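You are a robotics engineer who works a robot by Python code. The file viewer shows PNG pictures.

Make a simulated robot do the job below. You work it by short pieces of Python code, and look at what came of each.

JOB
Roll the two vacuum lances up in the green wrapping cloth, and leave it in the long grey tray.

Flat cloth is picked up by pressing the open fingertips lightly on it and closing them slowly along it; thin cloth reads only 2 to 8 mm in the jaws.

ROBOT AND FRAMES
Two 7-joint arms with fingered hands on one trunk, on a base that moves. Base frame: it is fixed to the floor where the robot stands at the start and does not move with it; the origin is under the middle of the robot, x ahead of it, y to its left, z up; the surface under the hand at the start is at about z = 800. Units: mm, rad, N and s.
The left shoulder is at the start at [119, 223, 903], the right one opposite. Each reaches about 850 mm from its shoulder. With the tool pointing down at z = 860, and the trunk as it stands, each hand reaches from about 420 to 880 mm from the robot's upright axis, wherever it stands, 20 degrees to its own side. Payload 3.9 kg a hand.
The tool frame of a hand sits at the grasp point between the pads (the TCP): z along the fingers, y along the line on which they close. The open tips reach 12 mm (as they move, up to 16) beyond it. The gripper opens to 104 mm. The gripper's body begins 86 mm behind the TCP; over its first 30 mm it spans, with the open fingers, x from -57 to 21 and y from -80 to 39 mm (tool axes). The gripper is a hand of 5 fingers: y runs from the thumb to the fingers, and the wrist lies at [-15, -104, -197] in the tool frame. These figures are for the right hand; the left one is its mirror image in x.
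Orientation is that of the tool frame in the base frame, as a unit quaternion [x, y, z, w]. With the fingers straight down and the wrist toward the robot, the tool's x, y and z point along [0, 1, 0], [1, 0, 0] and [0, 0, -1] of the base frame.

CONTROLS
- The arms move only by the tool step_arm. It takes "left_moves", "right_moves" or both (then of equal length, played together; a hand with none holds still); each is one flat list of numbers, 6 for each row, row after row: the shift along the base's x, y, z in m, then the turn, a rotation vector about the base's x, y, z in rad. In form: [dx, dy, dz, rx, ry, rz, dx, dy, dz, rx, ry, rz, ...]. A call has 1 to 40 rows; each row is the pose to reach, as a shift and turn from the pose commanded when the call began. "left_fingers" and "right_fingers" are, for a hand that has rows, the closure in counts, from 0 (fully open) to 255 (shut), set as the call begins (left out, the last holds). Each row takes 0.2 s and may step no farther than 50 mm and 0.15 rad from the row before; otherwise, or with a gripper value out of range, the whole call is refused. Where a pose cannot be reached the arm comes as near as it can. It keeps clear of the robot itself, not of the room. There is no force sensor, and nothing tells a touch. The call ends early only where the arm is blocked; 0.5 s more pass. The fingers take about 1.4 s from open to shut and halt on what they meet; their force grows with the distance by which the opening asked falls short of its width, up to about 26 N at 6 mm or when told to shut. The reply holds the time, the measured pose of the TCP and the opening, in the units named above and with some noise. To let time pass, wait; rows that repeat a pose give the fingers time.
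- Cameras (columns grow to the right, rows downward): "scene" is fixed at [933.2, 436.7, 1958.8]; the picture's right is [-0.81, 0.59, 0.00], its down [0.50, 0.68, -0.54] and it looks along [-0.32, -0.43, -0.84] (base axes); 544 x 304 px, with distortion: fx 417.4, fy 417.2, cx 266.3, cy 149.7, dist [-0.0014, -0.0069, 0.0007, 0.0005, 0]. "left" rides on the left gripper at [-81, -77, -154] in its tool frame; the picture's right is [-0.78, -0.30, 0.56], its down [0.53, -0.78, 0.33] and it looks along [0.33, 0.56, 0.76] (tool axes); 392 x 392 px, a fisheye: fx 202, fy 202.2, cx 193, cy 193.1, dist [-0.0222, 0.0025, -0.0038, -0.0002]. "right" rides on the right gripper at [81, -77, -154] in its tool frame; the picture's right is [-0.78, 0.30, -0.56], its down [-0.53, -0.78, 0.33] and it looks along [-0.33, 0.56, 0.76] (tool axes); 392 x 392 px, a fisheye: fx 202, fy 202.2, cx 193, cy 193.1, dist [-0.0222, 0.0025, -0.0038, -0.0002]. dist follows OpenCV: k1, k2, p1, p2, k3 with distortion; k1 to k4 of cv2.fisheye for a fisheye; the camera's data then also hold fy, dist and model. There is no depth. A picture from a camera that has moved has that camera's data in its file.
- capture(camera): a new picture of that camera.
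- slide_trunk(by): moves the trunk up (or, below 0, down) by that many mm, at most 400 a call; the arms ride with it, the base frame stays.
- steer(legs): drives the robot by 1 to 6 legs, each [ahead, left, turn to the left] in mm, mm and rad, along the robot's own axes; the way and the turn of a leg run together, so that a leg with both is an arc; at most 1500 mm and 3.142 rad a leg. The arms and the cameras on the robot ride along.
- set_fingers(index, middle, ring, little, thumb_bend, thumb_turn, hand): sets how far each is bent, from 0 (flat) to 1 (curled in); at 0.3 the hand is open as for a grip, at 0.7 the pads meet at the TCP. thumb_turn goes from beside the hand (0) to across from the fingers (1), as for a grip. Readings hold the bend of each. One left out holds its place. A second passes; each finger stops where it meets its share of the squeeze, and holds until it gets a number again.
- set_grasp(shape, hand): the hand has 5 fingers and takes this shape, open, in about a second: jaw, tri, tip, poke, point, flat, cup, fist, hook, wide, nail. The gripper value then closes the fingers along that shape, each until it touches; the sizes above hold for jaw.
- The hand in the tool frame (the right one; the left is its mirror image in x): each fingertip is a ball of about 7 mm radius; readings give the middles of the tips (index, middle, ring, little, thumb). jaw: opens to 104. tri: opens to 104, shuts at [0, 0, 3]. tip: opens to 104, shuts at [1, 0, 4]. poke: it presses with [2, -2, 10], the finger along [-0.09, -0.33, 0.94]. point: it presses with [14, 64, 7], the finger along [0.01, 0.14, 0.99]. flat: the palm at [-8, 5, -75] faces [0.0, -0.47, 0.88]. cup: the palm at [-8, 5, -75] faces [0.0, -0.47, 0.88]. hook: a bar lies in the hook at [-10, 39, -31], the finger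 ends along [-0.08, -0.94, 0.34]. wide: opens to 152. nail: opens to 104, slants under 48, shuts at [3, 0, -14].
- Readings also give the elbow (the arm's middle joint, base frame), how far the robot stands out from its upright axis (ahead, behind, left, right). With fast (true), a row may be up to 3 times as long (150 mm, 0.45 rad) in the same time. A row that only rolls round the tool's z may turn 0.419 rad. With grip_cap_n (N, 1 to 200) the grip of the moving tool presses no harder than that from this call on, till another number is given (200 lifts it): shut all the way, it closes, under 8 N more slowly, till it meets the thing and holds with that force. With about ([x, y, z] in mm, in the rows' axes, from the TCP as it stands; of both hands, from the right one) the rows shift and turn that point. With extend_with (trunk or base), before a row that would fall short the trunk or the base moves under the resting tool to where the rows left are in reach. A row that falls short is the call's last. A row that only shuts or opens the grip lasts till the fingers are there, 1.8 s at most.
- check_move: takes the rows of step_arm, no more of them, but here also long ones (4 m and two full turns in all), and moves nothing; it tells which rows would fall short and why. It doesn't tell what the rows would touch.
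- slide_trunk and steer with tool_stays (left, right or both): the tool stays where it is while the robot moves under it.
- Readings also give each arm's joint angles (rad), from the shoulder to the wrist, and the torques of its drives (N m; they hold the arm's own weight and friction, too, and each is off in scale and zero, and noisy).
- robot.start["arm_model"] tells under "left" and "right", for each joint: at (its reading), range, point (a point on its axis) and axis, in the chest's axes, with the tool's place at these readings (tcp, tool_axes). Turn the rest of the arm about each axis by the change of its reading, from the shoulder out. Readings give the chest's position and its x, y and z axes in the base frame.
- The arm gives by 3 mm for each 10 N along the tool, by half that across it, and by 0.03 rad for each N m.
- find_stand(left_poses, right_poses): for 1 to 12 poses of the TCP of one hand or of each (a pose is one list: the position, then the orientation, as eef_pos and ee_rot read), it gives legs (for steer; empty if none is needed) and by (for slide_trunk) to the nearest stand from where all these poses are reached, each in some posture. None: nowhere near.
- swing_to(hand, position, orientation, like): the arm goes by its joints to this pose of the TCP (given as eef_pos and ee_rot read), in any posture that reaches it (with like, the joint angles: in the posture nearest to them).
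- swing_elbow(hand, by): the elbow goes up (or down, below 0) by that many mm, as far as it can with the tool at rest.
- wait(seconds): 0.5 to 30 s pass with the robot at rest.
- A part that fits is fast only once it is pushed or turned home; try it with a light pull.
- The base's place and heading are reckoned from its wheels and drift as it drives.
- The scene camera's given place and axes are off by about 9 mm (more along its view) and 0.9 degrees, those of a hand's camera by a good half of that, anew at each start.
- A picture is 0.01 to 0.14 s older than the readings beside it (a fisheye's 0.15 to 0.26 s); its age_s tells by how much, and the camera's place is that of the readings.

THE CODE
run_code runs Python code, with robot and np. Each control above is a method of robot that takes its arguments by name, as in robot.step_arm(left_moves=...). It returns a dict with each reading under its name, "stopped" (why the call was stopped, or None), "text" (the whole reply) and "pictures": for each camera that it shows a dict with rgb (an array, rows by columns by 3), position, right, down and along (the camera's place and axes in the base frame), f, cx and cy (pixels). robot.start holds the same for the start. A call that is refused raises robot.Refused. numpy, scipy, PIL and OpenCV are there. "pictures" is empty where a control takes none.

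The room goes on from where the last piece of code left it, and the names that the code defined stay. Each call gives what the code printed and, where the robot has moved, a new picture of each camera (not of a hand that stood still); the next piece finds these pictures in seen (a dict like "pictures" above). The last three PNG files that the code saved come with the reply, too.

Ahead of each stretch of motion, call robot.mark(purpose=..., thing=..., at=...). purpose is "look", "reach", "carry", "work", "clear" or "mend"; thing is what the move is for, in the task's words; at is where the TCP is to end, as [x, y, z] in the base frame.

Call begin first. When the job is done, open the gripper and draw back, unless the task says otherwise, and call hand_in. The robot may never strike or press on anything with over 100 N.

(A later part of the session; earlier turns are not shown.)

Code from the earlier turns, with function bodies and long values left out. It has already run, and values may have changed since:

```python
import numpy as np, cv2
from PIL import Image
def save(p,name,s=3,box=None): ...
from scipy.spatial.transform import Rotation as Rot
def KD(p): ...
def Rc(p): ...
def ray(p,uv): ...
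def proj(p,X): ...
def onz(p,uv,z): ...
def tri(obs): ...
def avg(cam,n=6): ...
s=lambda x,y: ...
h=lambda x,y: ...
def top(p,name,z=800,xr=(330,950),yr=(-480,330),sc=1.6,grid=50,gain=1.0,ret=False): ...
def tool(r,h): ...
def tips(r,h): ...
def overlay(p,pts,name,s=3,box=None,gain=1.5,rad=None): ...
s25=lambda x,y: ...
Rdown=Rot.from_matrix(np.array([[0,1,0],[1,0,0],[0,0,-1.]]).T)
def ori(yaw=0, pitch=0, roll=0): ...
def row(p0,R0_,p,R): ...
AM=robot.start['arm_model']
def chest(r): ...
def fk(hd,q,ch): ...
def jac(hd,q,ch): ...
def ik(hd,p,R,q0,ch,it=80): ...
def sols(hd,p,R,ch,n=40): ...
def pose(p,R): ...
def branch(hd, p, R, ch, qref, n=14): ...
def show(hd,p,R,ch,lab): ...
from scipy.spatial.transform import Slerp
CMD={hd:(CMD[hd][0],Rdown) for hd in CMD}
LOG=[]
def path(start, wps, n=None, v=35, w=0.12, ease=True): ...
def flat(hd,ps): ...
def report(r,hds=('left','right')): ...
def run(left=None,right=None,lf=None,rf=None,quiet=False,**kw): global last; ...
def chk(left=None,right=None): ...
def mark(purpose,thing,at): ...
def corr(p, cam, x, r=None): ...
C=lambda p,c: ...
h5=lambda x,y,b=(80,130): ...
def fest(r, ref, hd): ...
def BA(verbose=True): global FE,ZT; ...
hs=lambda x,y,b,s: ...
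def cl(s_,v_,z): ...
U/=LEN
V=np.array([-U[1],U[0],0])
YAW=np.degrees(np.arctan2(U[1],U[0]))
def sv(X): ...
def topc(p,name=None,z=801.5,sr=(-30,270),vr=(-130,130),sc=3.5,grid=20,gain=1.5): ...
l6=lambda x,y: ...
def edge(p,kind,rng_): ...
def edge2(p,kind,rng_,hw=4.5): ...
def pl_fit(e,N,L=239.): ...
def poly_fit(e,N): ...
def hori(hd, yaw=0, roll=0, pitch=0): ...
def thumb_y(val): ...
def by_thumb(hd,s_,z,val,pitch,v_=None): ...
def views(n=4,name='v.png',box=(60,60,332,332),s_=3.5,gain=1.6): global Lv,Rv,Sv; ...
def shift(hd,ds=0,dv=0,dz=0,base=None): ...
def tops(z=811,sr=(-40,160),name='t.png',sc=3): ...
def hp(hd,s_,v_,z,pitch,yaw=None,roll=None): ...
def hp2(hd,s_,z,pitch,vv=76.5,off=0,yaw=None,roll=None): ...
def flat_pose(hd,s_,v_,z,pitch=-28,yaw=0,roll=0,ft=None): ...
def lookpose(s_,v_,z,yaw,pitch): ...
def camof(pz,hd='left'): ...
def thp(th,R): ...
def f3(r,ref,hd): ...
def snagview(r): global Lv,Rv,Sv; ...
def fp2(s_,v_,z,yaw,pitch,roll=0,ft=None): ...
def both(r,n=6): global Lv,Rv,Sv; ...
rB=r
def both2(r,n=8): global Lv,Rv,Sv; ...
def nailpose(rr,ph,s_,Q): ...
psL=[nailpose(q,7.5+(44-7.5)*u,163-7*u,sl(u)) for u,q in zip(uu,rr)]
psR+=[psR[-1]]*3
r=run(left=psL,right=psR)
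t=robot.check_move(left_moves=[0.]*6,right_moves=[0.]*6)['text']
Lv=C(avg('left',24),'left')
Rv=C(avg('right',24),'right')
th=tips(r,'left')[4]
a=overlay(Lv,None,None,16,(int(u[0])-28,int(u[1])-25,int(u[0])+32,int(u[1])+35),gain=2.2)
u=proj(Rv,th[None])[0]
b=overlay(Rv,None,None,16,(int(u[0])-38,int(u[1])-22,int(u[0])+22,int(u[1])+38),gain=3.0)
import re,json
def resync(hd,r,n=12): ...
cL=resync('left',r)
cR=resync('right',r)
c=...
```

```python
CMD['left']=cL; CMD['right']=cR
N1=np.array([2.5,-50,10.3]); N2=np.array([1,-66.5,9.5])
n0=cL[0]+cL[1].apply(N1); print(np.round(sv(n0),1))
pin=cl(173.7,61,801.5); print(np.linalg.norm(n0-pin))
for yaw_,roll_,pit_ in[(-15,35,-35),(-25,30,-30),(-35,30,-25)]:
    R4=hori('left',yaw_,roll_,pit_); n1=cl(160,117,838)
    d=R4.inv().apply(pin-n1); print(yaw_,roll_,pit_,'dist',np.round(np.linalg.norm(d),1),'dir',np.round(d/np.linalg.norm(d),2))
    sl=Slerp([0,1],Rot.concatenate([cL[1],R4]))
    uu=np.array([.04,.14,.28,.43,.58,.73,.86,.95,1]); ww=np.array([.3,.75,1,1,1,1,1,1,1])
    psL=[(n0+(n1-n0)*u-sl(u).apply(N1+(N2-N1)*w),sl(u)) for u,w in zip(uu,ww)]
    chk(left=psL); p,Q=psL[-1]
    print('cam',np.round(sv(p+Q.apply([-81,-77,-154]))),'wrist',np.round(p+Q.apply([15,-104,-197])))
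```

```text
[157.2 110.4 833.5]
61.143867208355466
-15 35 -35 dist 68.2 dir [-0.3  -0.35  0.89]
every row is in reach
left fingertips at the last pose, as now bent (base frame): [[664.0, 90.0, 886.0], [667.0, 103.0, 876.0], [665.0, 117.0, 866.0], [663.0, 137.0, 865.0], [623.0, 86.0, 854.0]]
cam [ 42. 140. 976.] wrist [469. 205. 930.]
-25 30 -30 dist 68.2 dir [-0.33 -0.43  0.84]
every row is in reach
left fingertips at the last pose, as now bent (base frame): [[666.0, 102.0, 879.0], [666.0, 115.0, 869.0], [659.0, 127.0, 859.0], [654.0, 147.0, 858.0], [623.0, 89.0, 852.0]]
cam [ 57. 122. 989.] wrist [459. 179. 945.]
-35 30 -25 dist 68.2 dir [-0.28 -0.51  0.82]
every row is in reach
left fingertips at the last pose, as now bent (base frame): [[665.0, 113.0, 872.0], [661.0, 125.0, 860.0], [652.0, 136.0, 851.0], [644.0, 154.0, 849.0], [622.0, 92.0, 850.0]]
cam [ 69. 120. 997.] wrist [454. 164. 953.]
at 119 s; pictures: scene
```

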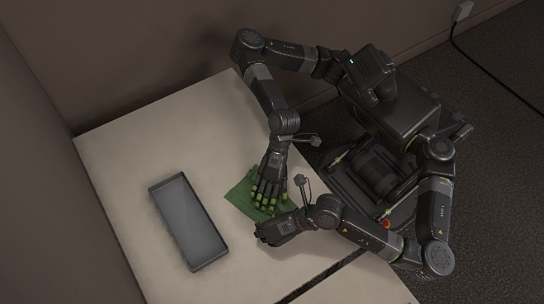

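```python
def oriL(yaw,pitch,roll):  # yaw to the left, then pitch and roll about the hand's own level axes; roll>0 = wrist to the left
    return Rot.from_euler('z',YAW+yaw,degrees=True)*Rot.from_euler('y',pitch,degrees=True)*Rot.from_euler('x',-roll,degrees=True)*Rdown
for yaw_,pit_,roll_ in[(75,0,10),(65,-5,10),(55,-10,15),(45,-20,15),(60,-15,20)]:
    R4=oriL(yaw_,pit_,roll_); n1=cl(160,126,816)
    d=R4.inv().apply(pin-n1); print(yaw_,pit_,roll_,'dist',np.round(np.linalg.norm(d),1),'dir',np.round(d/np.linalg.norm(d),2))
    sl=Slerp([0,1],Rot.concatenate([cL[1],R4]))
    uu=np.array([.02,.07,.15,.24,.33,.42,.51,.6,.69,.78,.86,.93,.98,1]); ww=np.r_[.3,.75,np.ones(12)]
    psL=[(n0+(n1-n0)*u-sl(u).apply(N1+(N2-N1)*w),sl(u)) for u,w in zip(uu,ww)]
    chk(left=psL); p,Q=psL[-1]
    print('cam',np.round(sv(p+Q.apply([-81,-77,-154]))),'wrist',np.round(sv(p+Q.apply([15,-104,-197]))))
    q,e,pts=ik('left',p,Q,r['left_joint angles'],chest(r)); print(np.round(q,2),round(e,1),np.round(pts[3]))
print(AM['left']['range'])
```

```text
75 0 10 dist 68.0 dir [-0.4  -0.87  0.29]
every row is in reach
left fingertips at the last pose, as now bent (base frame): [[640.0, 155.0, 823.0], [624.0, 160.0, 820.0], [607.0, 160.0, 821.0], [591.0, 168.0, 830.0], [616.0, 108.0, 823.0]]
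cam [208. 102. 991.] wrist [ 102.  103. 1017.]
[ 2.25  0.41 -1.6   1.58  1.24 -2.    2.31] 0.0 [416. 338. 988.]
65 -5 10 dist 68.0 dir [-0.55 -0.8   0.24]
every row is in reach
left fingertips at the last pose, as now bent (base frame): [[651.0, 148.0, 829.0], [636.0, 155.0, 826.0], [619.0, 159.0, 827.0], [604.0, 169.0, 836.0], [619.0, 106.0, 824.0]]
cam [197.  81. 990.] wrist [  92.   97. 1013.]
[ 2.19  0.42 -1.52  1.63  1.06 -2.    2.12] 0.0 [420. 339. 971.]
55 -10 15 dist 68.0 dir [-0.66 -0.69  0.28]
every row is in reach
left fingertips at the last pose, as now bent (base frame): [[660.0, 139.0, 836.0], [647.0, 149.0, 831.0], [631.0, 156.0, 830.0], [617.0, 168.0, 838.0], [621.0, 104.0, 826.0]]
cam [166.  71. 991.] wrist [  64.  106. 1002.]
[ 2.09  0.47 -1.41  1.76  0.85 -1.95  2.  ] 0.0 [418. 356. 943.]
45 -20 15 dist 68.0 dir [-0.79 -0.57  0.23]
every row is in reach
left fingertips at the last pose, as now bent (base frame): [[664.0, 126.0, 848.0], [654.0, 139.0, 844.0], [640.0, 149.0, 842.0], [628.0, 163.0, 849.0], [623.0, 100.0, 830.0]]
cam [136.  50. 981.] wrist [ 40. 101. 987.]
[ 2.09  0.49 -1.45  1.87  0.68 -1.89  1.88] 0.0 [416. 362. 941.]
60 -15 20 dist 68.0 dir [-0.61 -0.76  0.24]
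every row is in reach
left fingertips at the last pose, as now bent (base frame): [[653.0, 142.0, 842.0], [640.0, 151.0, 837.0], [624.0, 157.0, 834.0], [609.0, 168.0, 840.0], [619.0, 105.0, 828.0]]
cam [150.  66. 989.] wrist [ 45.  94. 989.]
[ 2.11  0.47 -1.47  1.84  0.78 -2.01  2.14] 0.0 [418. 355. 948.]
[[-1.15192, 2.96706], [-0.40143, 2.56563], [-2.56563, 2.56563], [0.03491, 2.51327], [-2.86234, 2.86234], [-2.00713, 2.00713], [-3.00197, 3.00197]]
at 119 s; pictures: scene
```

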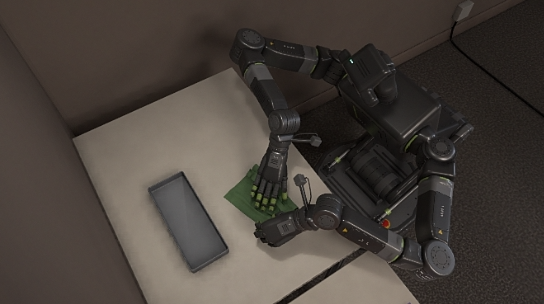

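```python
R4=oriL(70,-3,14); n1=cl(160,127,817)
sl=Slerp([0,1],Rot.concatenate([cL[1],R4]))
uu=np.array([.02,.07,.15,.24,.33,.42,.51,.6,.69,.78,.86,.93,.98,1]); ww=np.r_[.25,.7,np.ones(12)]
d0=n0-pin; d1=n1-pin
def narc(u):
    d=d0+(d1-d0)*u; return pin+d/np.linalg.norm(d)*(np.linalg.norm(d0)*(1-u)+np.linalg.norm(d1)*u)
psL=[(narc(u)-sl(u).apply(N1+(N2-N1)*w),sl(u)) for u,w in zip(uu,ww)]
To=np.array([[-6,59,3],[11,59,4],[28,60,0],[43,57,-19],[0,-60,2]])
print([np.round((p+Q.apply(To))[:,2].min()) for p,Q in psL])
chk(left=psL)
psR=path(cR,[(cR[0]+[0,0,-3]-V*2,cR[1])],n=3); psR+=[psR[-1]]*(len(psL)-3)
mark('mend','green wrapping cloth',psL[-1][0])
r=run(left=psL,right=psR,lf=0)
print('dF right',f3(r,rB,'right'))
print([np.round(sv(t),1) for t in tips(r,'right')],np.round(sv(tips(r,'left')[4]),1))
both2(r)
```

```text
[np.float64(838.0), np.float64(836.0), np.float64(834.0), np.float64(831.0), np.float64(829.0), np.float64(828.0), np.float64(826.0), np.float64(826.0), np.float64(825.0), np.float64(825.0), np.float64(825.0), np.float64(826.0), np.float64(825.0), np.float64(825.0)]
every row is in reach
left fingertips at the last pose, as now bent (base frame): [[645.0, 153.0, 828.0], [630.0, 159.0, 824.0], [613.0, 161.0, 823.0], [597.0, 170.0, 831.0], [617.0, 109.0, 825.0]]
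t 122.8 stopped None
left pos [635.5 145.7 831.6] err [-0.07 -2.45  1.67] roterr [-0.1  -0.27  0.  ] grip 93.7 
   q [2.258, 0.447, -1.606, 1.677, 1.155, -1.951, 2.299] tau [16.22, 2.65, 6.27, -2.95, -1.27, -1.86, -0.44] elbow [407.6, 343.7, 993.2]
   tips [[-6.7, 57.7, 3.6], [11.1, 59.3, 3.7], [27.4, 59.8, 0.1], [42.6, 56.7, -18.7], [0.2, -60.3, 0.9]] bend [0.31, 0.3, 0.3, 0.31, 0.38, 0.96]
right pos [526.8 -28.9 796.8] err [0.83 4.33 4.37] roterr [ 1.02 -1.71  1.24] grip 0.2 
   q [2.389, 0.56, -1.731, 1.976, -1.634, 1.114, -2.297] tau [11.0, 2.96, 1.58, -3.22, -0.34, 2.46, 0.4] elbow [381.8, -379.1, 1021.7]
   tips [[11.8, 96.7, -25.4], [-9.4, 106.9, -21.1], [-31.6, 97.9, -24.1], [-54.5, 75.9, -36.0], [40.9, 57.7, -46.7]] bend [0.0, 0.0, 0.0, 0.0, 0.32, 0.0]
dF right [-0.2 11.   6. ]
[array([153.8,  78. , 812.9]), array([175.1,  68.3, 808. ]), array([183.1,  45.9, 812.2]), array([182.3,  15.2, 826.4]), array([106.6,  76. , 837.3])] [160.9 130.4 827.5]
at 124 s; pictures: scene, right, left, v.png
```

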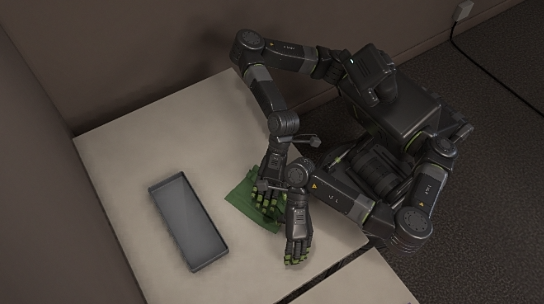

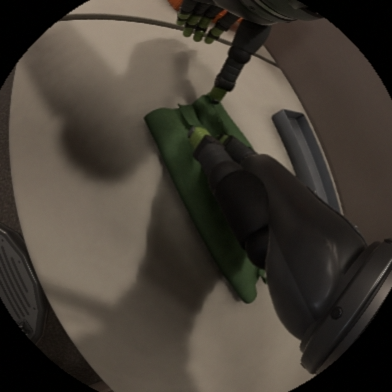

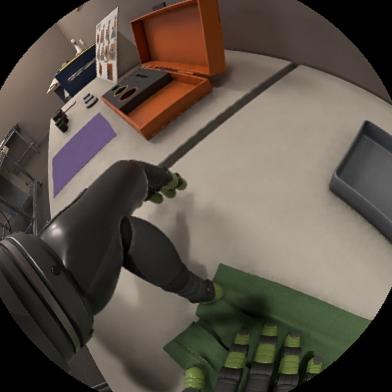

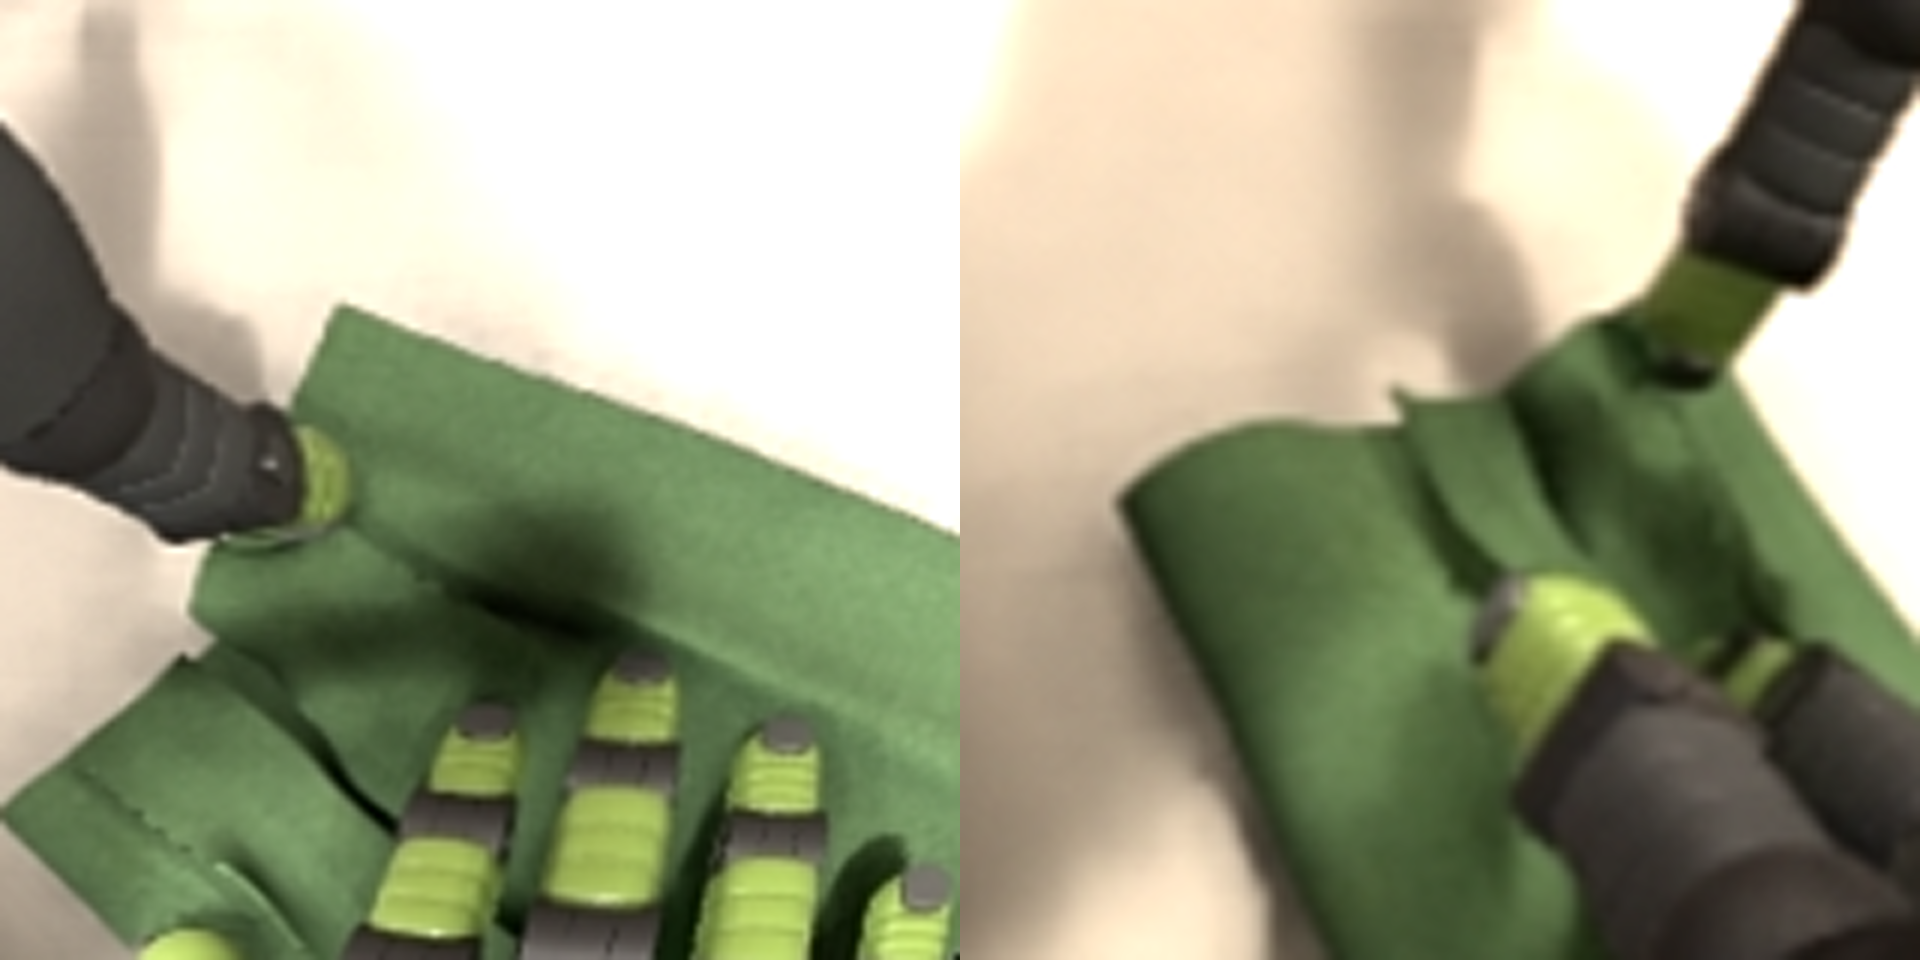

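```python
rC=r
MT=np.array([-9.5,107,-21.])
def rot_about(ps,ft,ax,deg,d=(0,0,0)):
    p,Q=ps; c=p+Q.apply(ft); Q2=Rot.from_rotvec(np.radians(deg)*np.array(ax))*Q
    return (c+np.array(d)-Q2.apply(ft),Q2)
ax=CMD['right'][1].apply([1,0,0]); ax[2]=0; ax/=np.linalg.norm(ax)
a=rot_about(CMD['right'],MT,ax,1.5,np.array([0,0,-11])-V*3-U*1)
b=(a[0]-V*9,a[1])
psR=path(CMD['right'],[a],n=3,ease=False)+path(a,[b],n=5)
p,Q=CMD['left']
psL=[(p,Q)]*3+path(CMD['left'],[(p+V*13-U*2+[0,0,0],Q)],n=5)
mark('mend','green wrapping cloth',psL[-1][0])
r=run(left=psL,right=psR)
print('dF right',f3(r,rB,'right'),'left',f3(r,rC,'left'))
print([np.round(sv(t),1) for t in tips(r,'right')],np.round(sv(tips(r,'left')[4]),1))
both2(r)
```

```text
t 126.2 stopped None
left pos [634.8 158.9 829.8] err [ 0.16 -2.37 -0.13] roterr [-0.1  -0.27  0.  ] grip 93.7 
   q [2.389, 0.469, -1.772, 1.7, 1.264, -1.831, 2.328] tau [15.97, 3.22, 5.22, -3.73, -1.47, -2.41, -0.38] elbow [396.8, 353.5, 1020.5]
   tips [[-6.7, 57.7, 3.6], [11.1, 59.3, 3.7], [27.4, 59.8, 0.1], [42.6, 56.7, -18.7], [-2.5, -61.6, -0.1]] bend [0.31, 0.3, 0.3, 0.31, 0.38, 0.95]
right pos [525.2 -38.  793.2] err [1.33 7.19 8.92] roterr [ 2.15 -3.24  2.22] grip 0.2 
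   q [2.384, 0.6, -1.73, 1.998, -1.639, 1.105, -2.328] tau [7.69, 3.22, -2.44, -1.97, 0.84, 4.5, 0.41] elbow [378.1, -388.8, 1014.1]
   tips [[11.8, 96.7, -25.4], [-11.8, 109.1, -23.3], [-32.6, 98.0, -23.0], [-54.5, 75.9, -36.0], [40.9, 57.7, -46.7]] bend [0.0, 0.0, 0.0, 0.0, 0.32, 0.0]
dF right [ 5.  18.5 12.8] left [-0.3 -3.1  0.7]
[array([151.6,  69.8, 810. ]), array([176.4,  60.4, 807.2]), array([182.1,  37.5, 808.2]), array([181.1,   7.5, 823.4]), array([104.3,  66.9, 834.1])] [160.9 141.4 827.3]
at 127 s; pictures: scene, right, left, v.png
```

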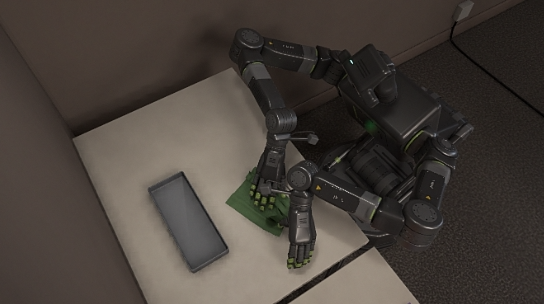

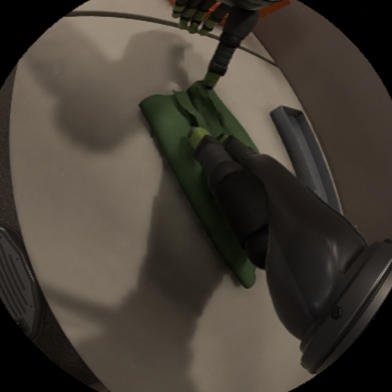

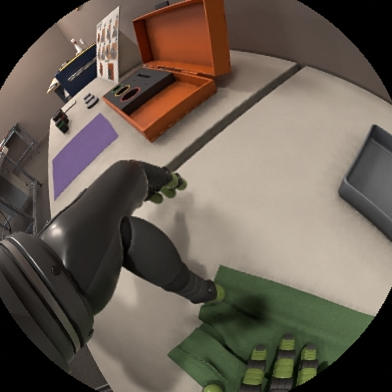

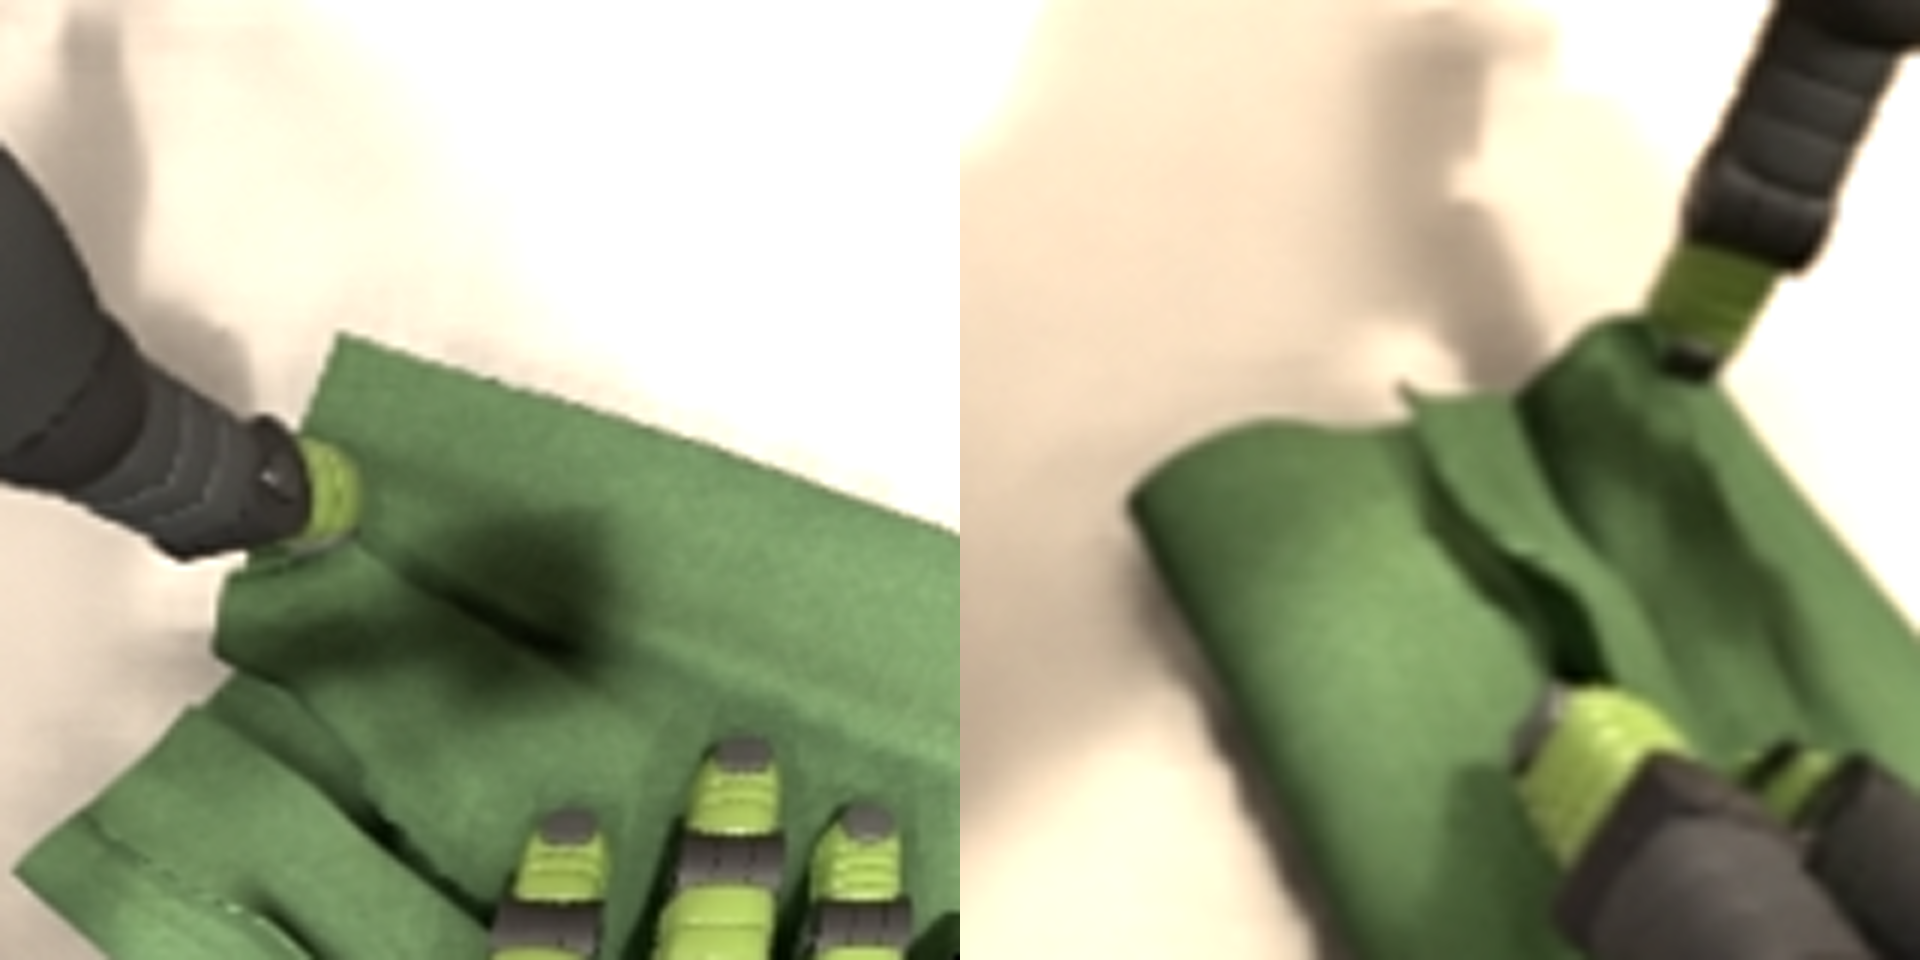

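```python
Lv=C(avg('left',8),'left');Rv=C(avg('right',8),'right');Sv=C(avg('scene',12),'scene')
Image.fromarray(overlay(Sv,None,None,10,(200,145,320,245),gain=1.3)).save('s.png')
a=topc(Lv,z=803,sc=3,sr=(40,270)); b=topc(Sv,z=803,sc=3,sr=(40,270)); c=topc(Rv,z=810,sc=3,sr=(40,270))
Image.fromarray(np.vstack([np.hstack([a,b]),np.hstack([c,c*0])])).save('t.png')
```

```text
at 131 s; pictures: s.png, t.png
```

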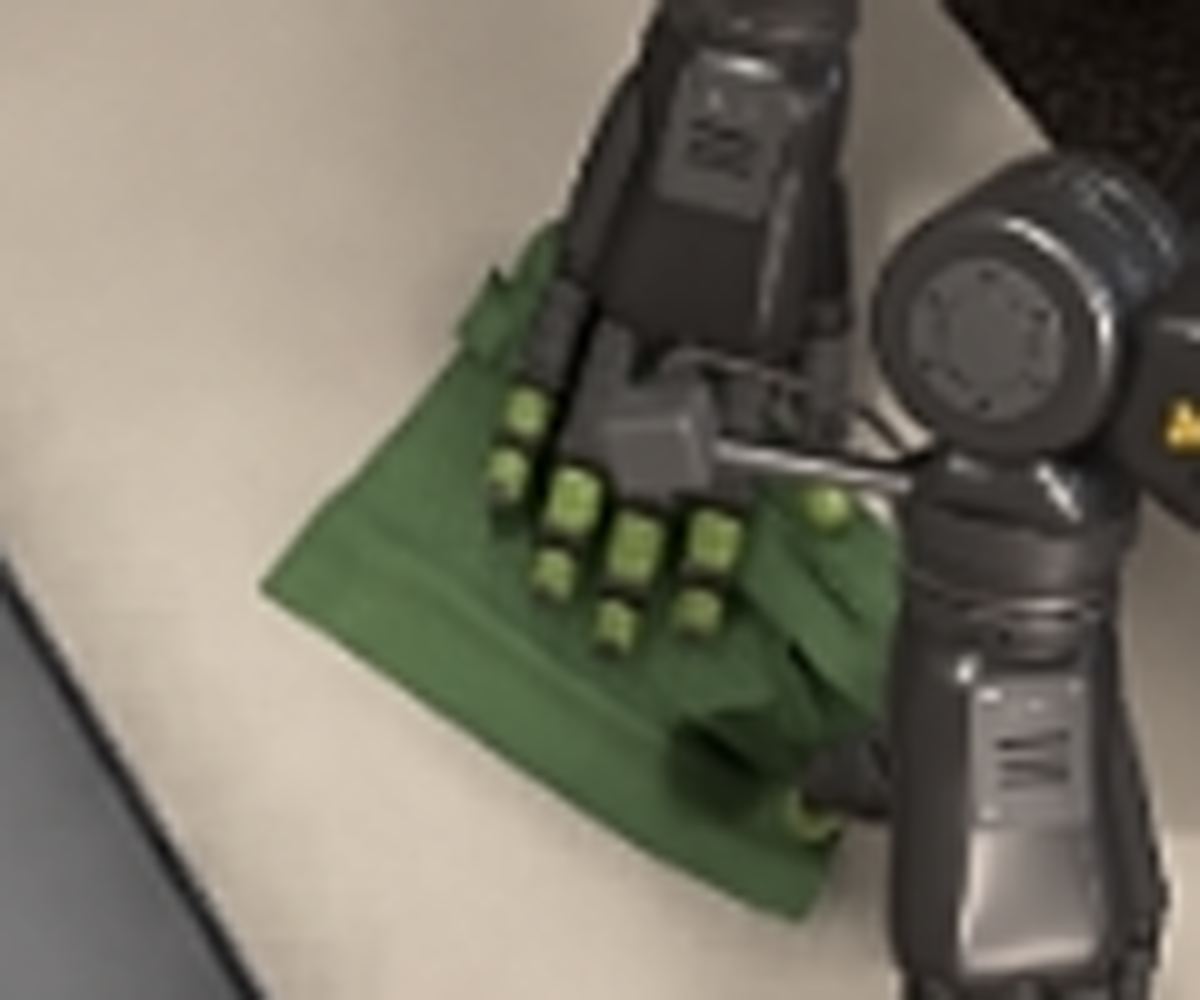

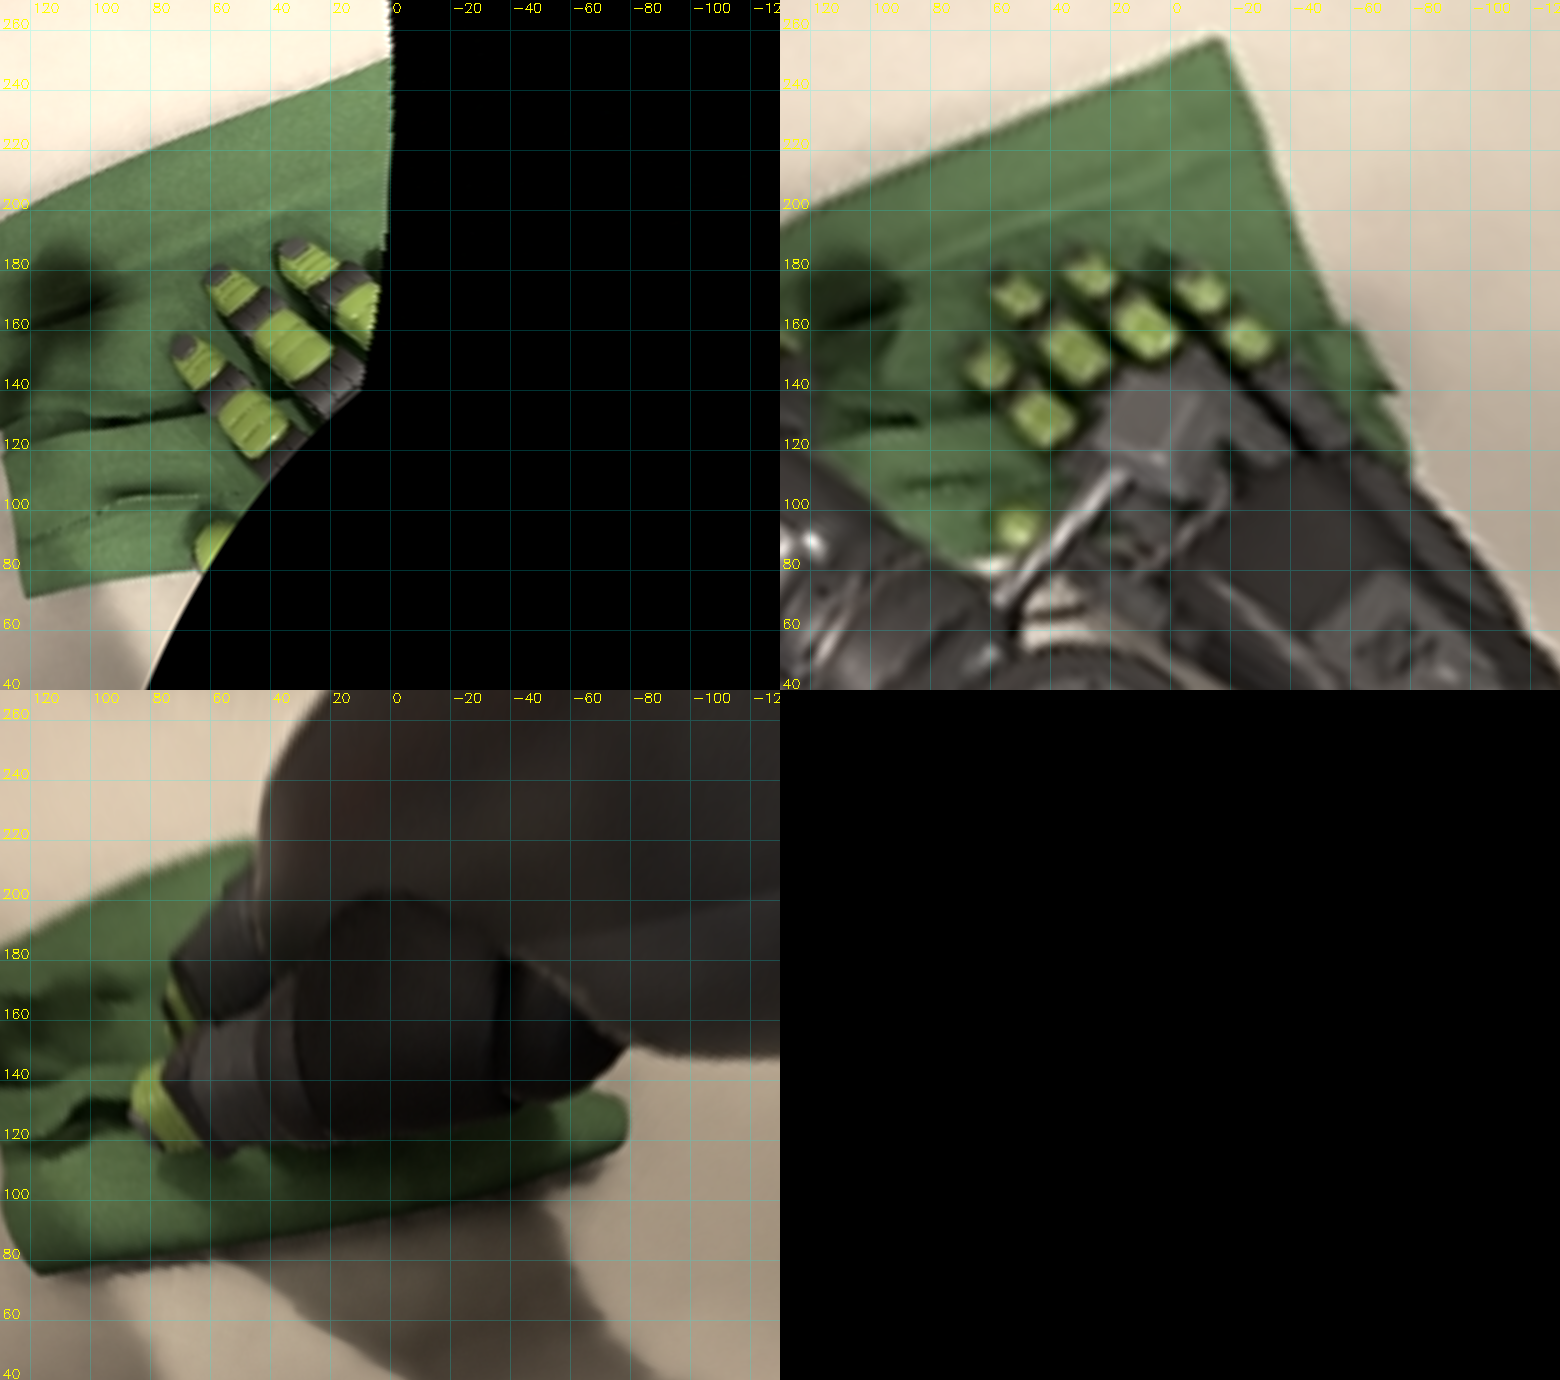

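```python
r=robot.wait(seconds=0.5); last=r; LOG.append(r); report(r)
print('dF right',f3(r,rB,'right'),'left',f3(r,rC,'left'))
print([np.round(sv(t),1) for t in tips(r,'right')],np.round(sv(tips(r,'left')[4]),1))
both2(r)
a=topc(Lv,z=803,sc=3.5,sr=(40,270),vr=(-100,180)); b=topc(Sv,z=803,sc=3.5,sr=(40,270),vr=(-100,180))
Image.fromarray(np.hstack([a,b])).save('t.png')
```

```text
t 133.5 stopped stopped (right hand): the arm was blocked; the commanded pose is now the measured one
left pos [635.4 156.7 831.3] err [ 0.76 -4.57  1.37] roterr [-0.28 -0.47  0.1 ] grip 93.7 
   q [2.393, 0.469, -1.768, 1.7, 1.265, -1.834, 2.33] tau [15.47, 1.37, 6.07, -3.52, -1.26, -1.47, -0.2] elbow [395.7, 353.5, 1020.2]
   tips [[-6.7, 57.7, 3.6], [11.1, 59.3, 3.7], [27.4, 59.8, 0.1], [42.6, 56.7, -18.7], [-0.8, -60.0, 1.3]] bend [0.31, 0.3, 0.3, 0.31, 0.38, 0.96]
right pos [527.7 -36.5 799.4] err [ 3.83  8.69 15.12] roterr [ 3.47 -5.45  2.56] grip 0.2 
   q [2.391, 0.614, -1.721, 2.021, -1.674, 1.086, -2.309] tau [10.88, 1.01, 2.49, -2.13, 0.27, 2.21, 0.07] elbow [374.5, -393.3, 1014.5]
   tips [[12.3, 96.5, -25.9], [-11.9, 98.9, -11.8], [-32.6, 98.0, -23.0], [-54.5, 75.9, -36.0], [40.9, 57.7, -46.7]] bend [0.0, 0.05, 0.0, 0.0, 0.32, 0.0]
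dF right [ 2.9 10.5  5.1] left [-1.8  0.9  1.5]
[array([152.3,  71.6, 821. ]), array([170.2,  54.8, 807.3]), array([183.6,  39.3, 819. ]), array([182.3,   8.9, 833.3]), array([104.7,  67.6, 842.8])] [161.1 141.2 827.2]
at 135 s; pictures: scene, v.png, t.png
```

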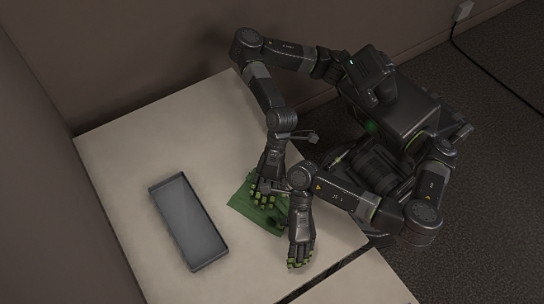

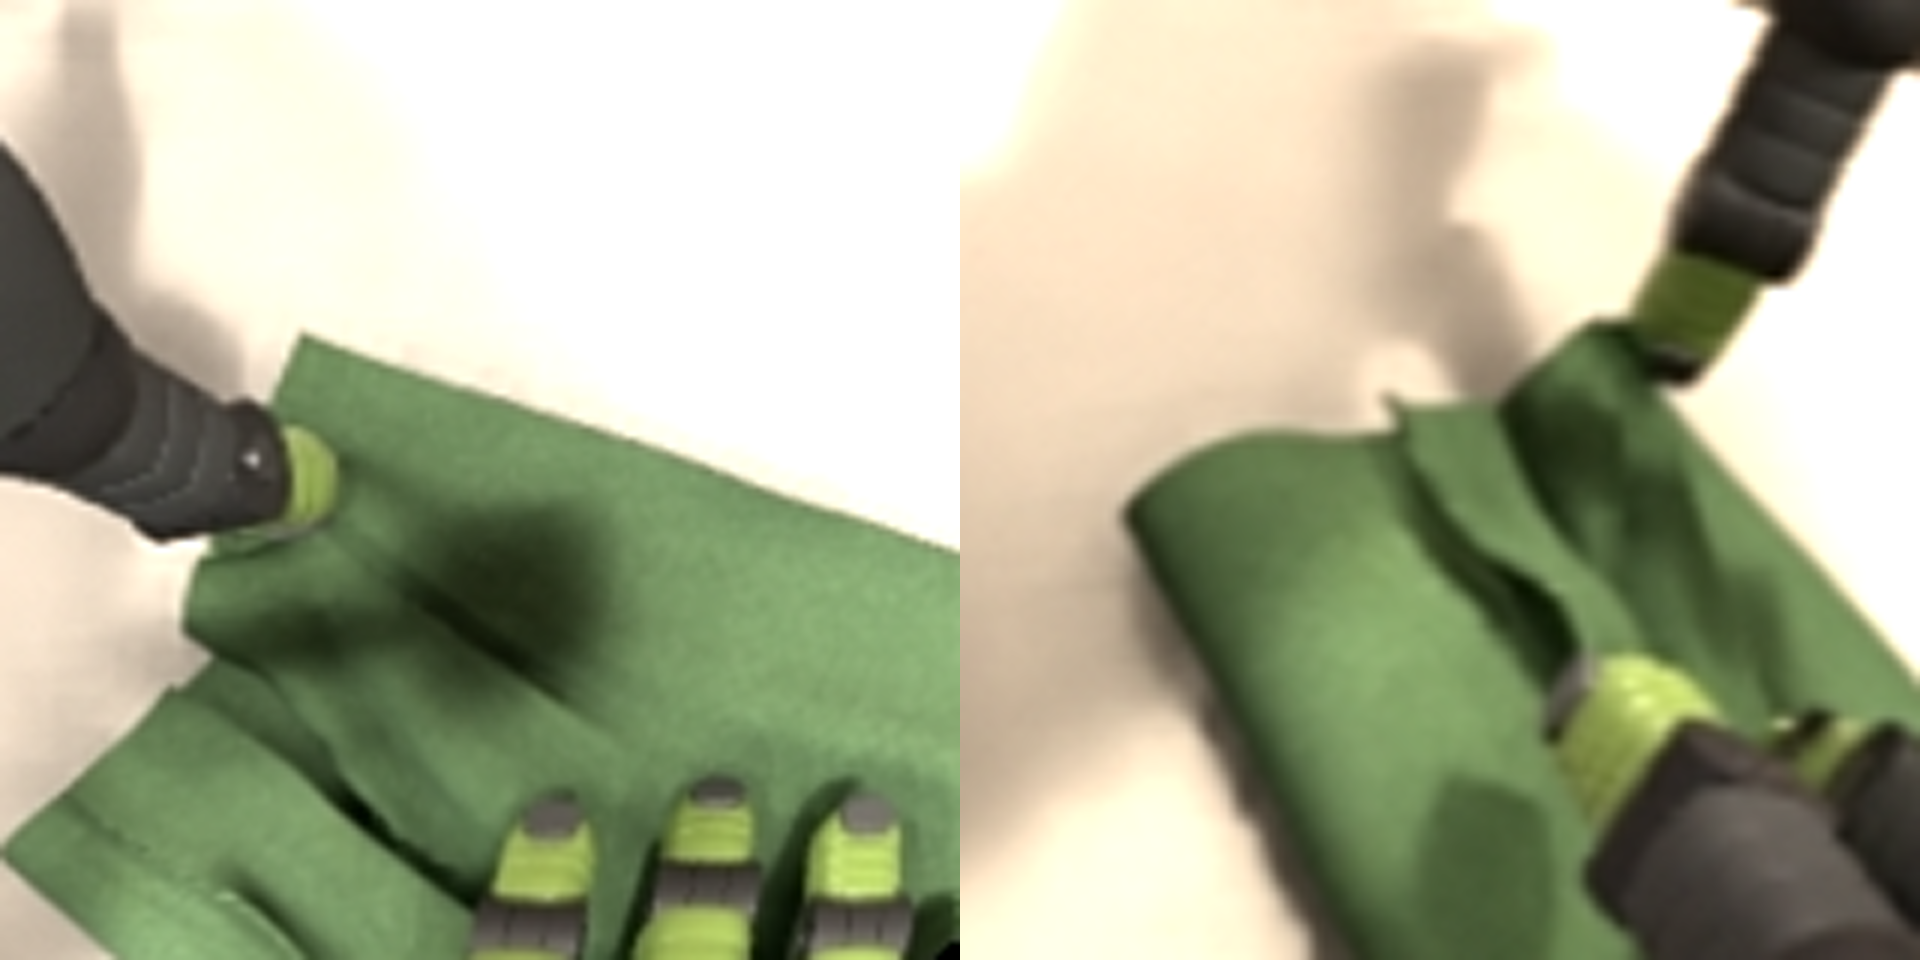

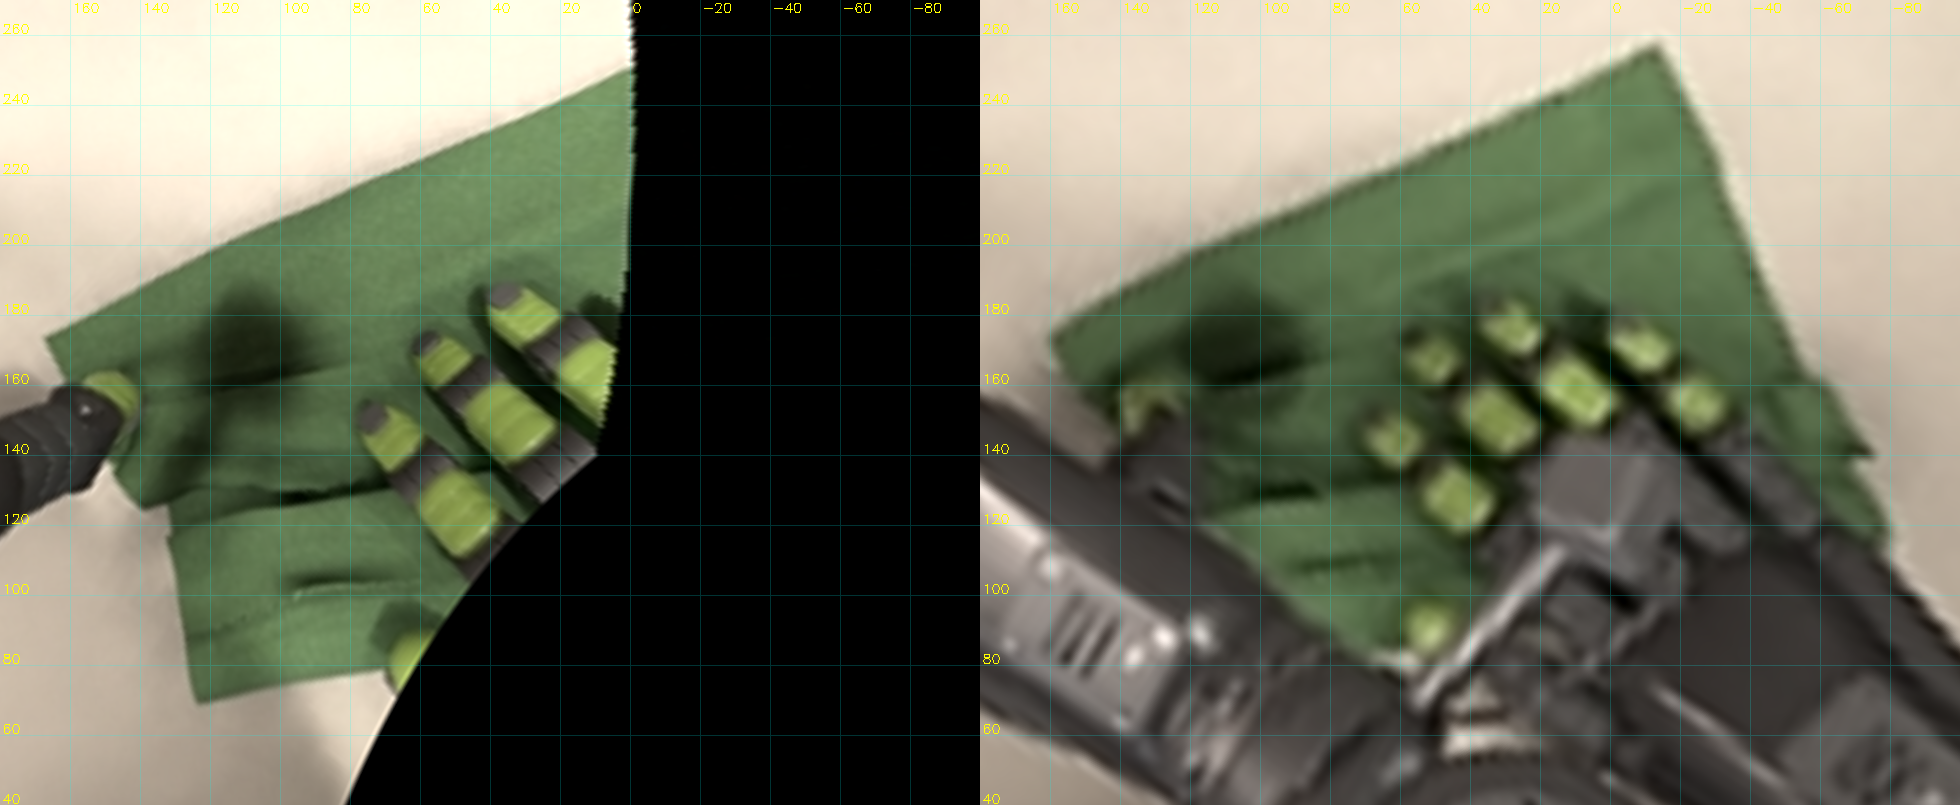

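```python
cL=resync('left',r); cR=resync('right',r)
print('left vs old cmd',np.round(cL[0]-CMD['left'][0],1),np.round(np.degrees((cL[1]*CMD['left'][1].inv()).as_rotvec()),1))
pl,Ql=tool(r,'left'); print('left vs meas',np.round(cL[0]-pl,1),np.round(np.degrees((cL[1]*Ql.inv()).as_rotvec()),1))
CMD['left']=(cL[0],Ql); CMD['right']=cR
TF0=np.array([[12.0,96.1,-24.3],[-9.7,107.4,-19.1],[-32.5,96.4,-24.0],[-54.5,75.9,-36.0],[40.8,55.5,-47.4]]); FT=TF0[1].copy()
n0=CMD['left'][0]+CMD['left'][1].apply(N2); print('nail',np.round(sv(n0),1))
R5=oriL(10,-8,20); n1=cl(174,131,813)
sl=Slerp([0,1],Rot.concatenate([CMD['left'][1],R5]))
uu=np.array([.02,.08,.17,.28,.39,.5,.61,.72,.83,.92,.98,1])
psL=[(n0+(n1-n0)*u-sl(u).apply(N2),sl(u)) for u in uu]
print([int((p+Q.apply(To))[:,2].min()) for p,Q in psL])
pR=fp2(190,78,835,8,10)
psR=path(CMD['right'],[(cR[0]+[0,0,22],cR[1]),pR],n=12)
chk(left=psL,right=psR)
for ps,T_,c in((psL[-1],To,-81),(psR[-1],TF0,81)):
    p,Q=ps; print(np.round([sv(x) for x in p+Q.apply(T_)]).astype(int).tolist(),'cam',np.round(sv(p+Q.apply([c,-77,-154]))),'wrist',np.round(sv(p+Q.apply([0,-104,-197]))))
```

```text
left fit [635.6 159.5 830.7] res 2.29
right fit [529.5 -36.2 785.3] res 8.3
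left vs old cmd [ 1.  -1.8  0.8] [-0.4 -0.5  0.3]
left vs meas [ 0.2  2.8 -0.6] [-0.1 -0.   0.2]
nail [159.3 138.2 817.9]
[825, 825, 824, 824, 823, 823, 822, 822, 821, 821, 821, 821]
every row is in reach
left fingertips at the last pose, as now bent (base frame): [[745.0, 97.0, 838.0], [746.0, 113.0, 832.0], [746.0, 129.0, 830.0], [738.0, 150.0, 842.0], [630.0, 92.0, 822.0]]
right fingertips at the last pose, as now bent (base frame): [[621.0, 55.0, 839.0], [631.0, 32.0, 831.0], [624.0, 10.0, 839.0], [609.0, -13.0, 857.0], [588.0, 82.0, 871.0]]
[[296, 148, 839], [294, 164, 832], [292, 181, 830], [284, 200, 842], [179, 134, 821]] cam [143. 104. 991.] wrist [  99.  188. 1000.]
[[177, 98, 842], [190, 78, 835], [183, 54, 842], [168, 30, 857], [137, 122, 872]] cam [  21.  146. 1000.] wrist [  13.   63. 1047.]
at 138 s; pictures: scene
```

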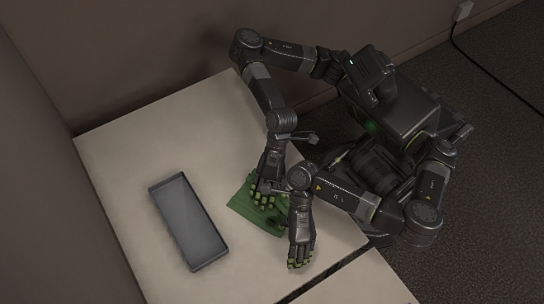

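```python
def resync(hd,r,n=10,idx=(0,1,2,3,4)):
    rng=np.random.default_rng(1); acc=[]
    for i in range(n):
        d=rng.uniform(-.5,.5,3)+[0,0,2]
        t=robot.check_move(**{hd+'_moves':[float(x) for x in np.r_[d/1000,0,0,0]]})['text']
        acc.append(np.array(json.loads(re.search(hd+r' fingertips.*?: (\[\[.*?\]\])',t).group(1)))-d)
    P0=np.mean(acc,0); P=P0[list(idx)]; T=np.array(r[hd+'_fingertips'],float)[list(idx)]
    Q,rs=Rot.align_vectors(P-P.mean(0),T-T.mean(0)); p=P.mean(0)-Q.apply(T.mean(0))
    print(hd,'fit',np.round(p,1),'res',round(rs,2),'spread',np.round(np.std(acc,0).max(1),1),'\n tips in tool',np.round(Q.inv().apply(P0-p),1).tolist()); return (p,Q)
cR=resync('right',r,idx=(0,2,3,4))
pm,Qm=tool(LOG[-2],'right'); print('vs measured before the stop',np.round(cR[0]-pm,1),np.round(np.degrees((cR[1]*Qm.inv()).as_rotvec()),1))
both2(r,4)
```

```text
right fit [526.3 -40.9 795.3] res 1.71 spread [0.3 0.5 0.3 0.3 0.3] 
 tips in tool [[12.2, 96.7, -25.2], [-10.8, 107.1, -20.0], [-32.8, 97.5, -24.0], [-54.7, 76.3, -35.3], [41.4, 57.5, -47.1]]
vs measured before the stop [ 1.1 -2.9  2.1] [-0.7 -0.1 -0.7]
at 141 s; pictures: scene, v.png
```

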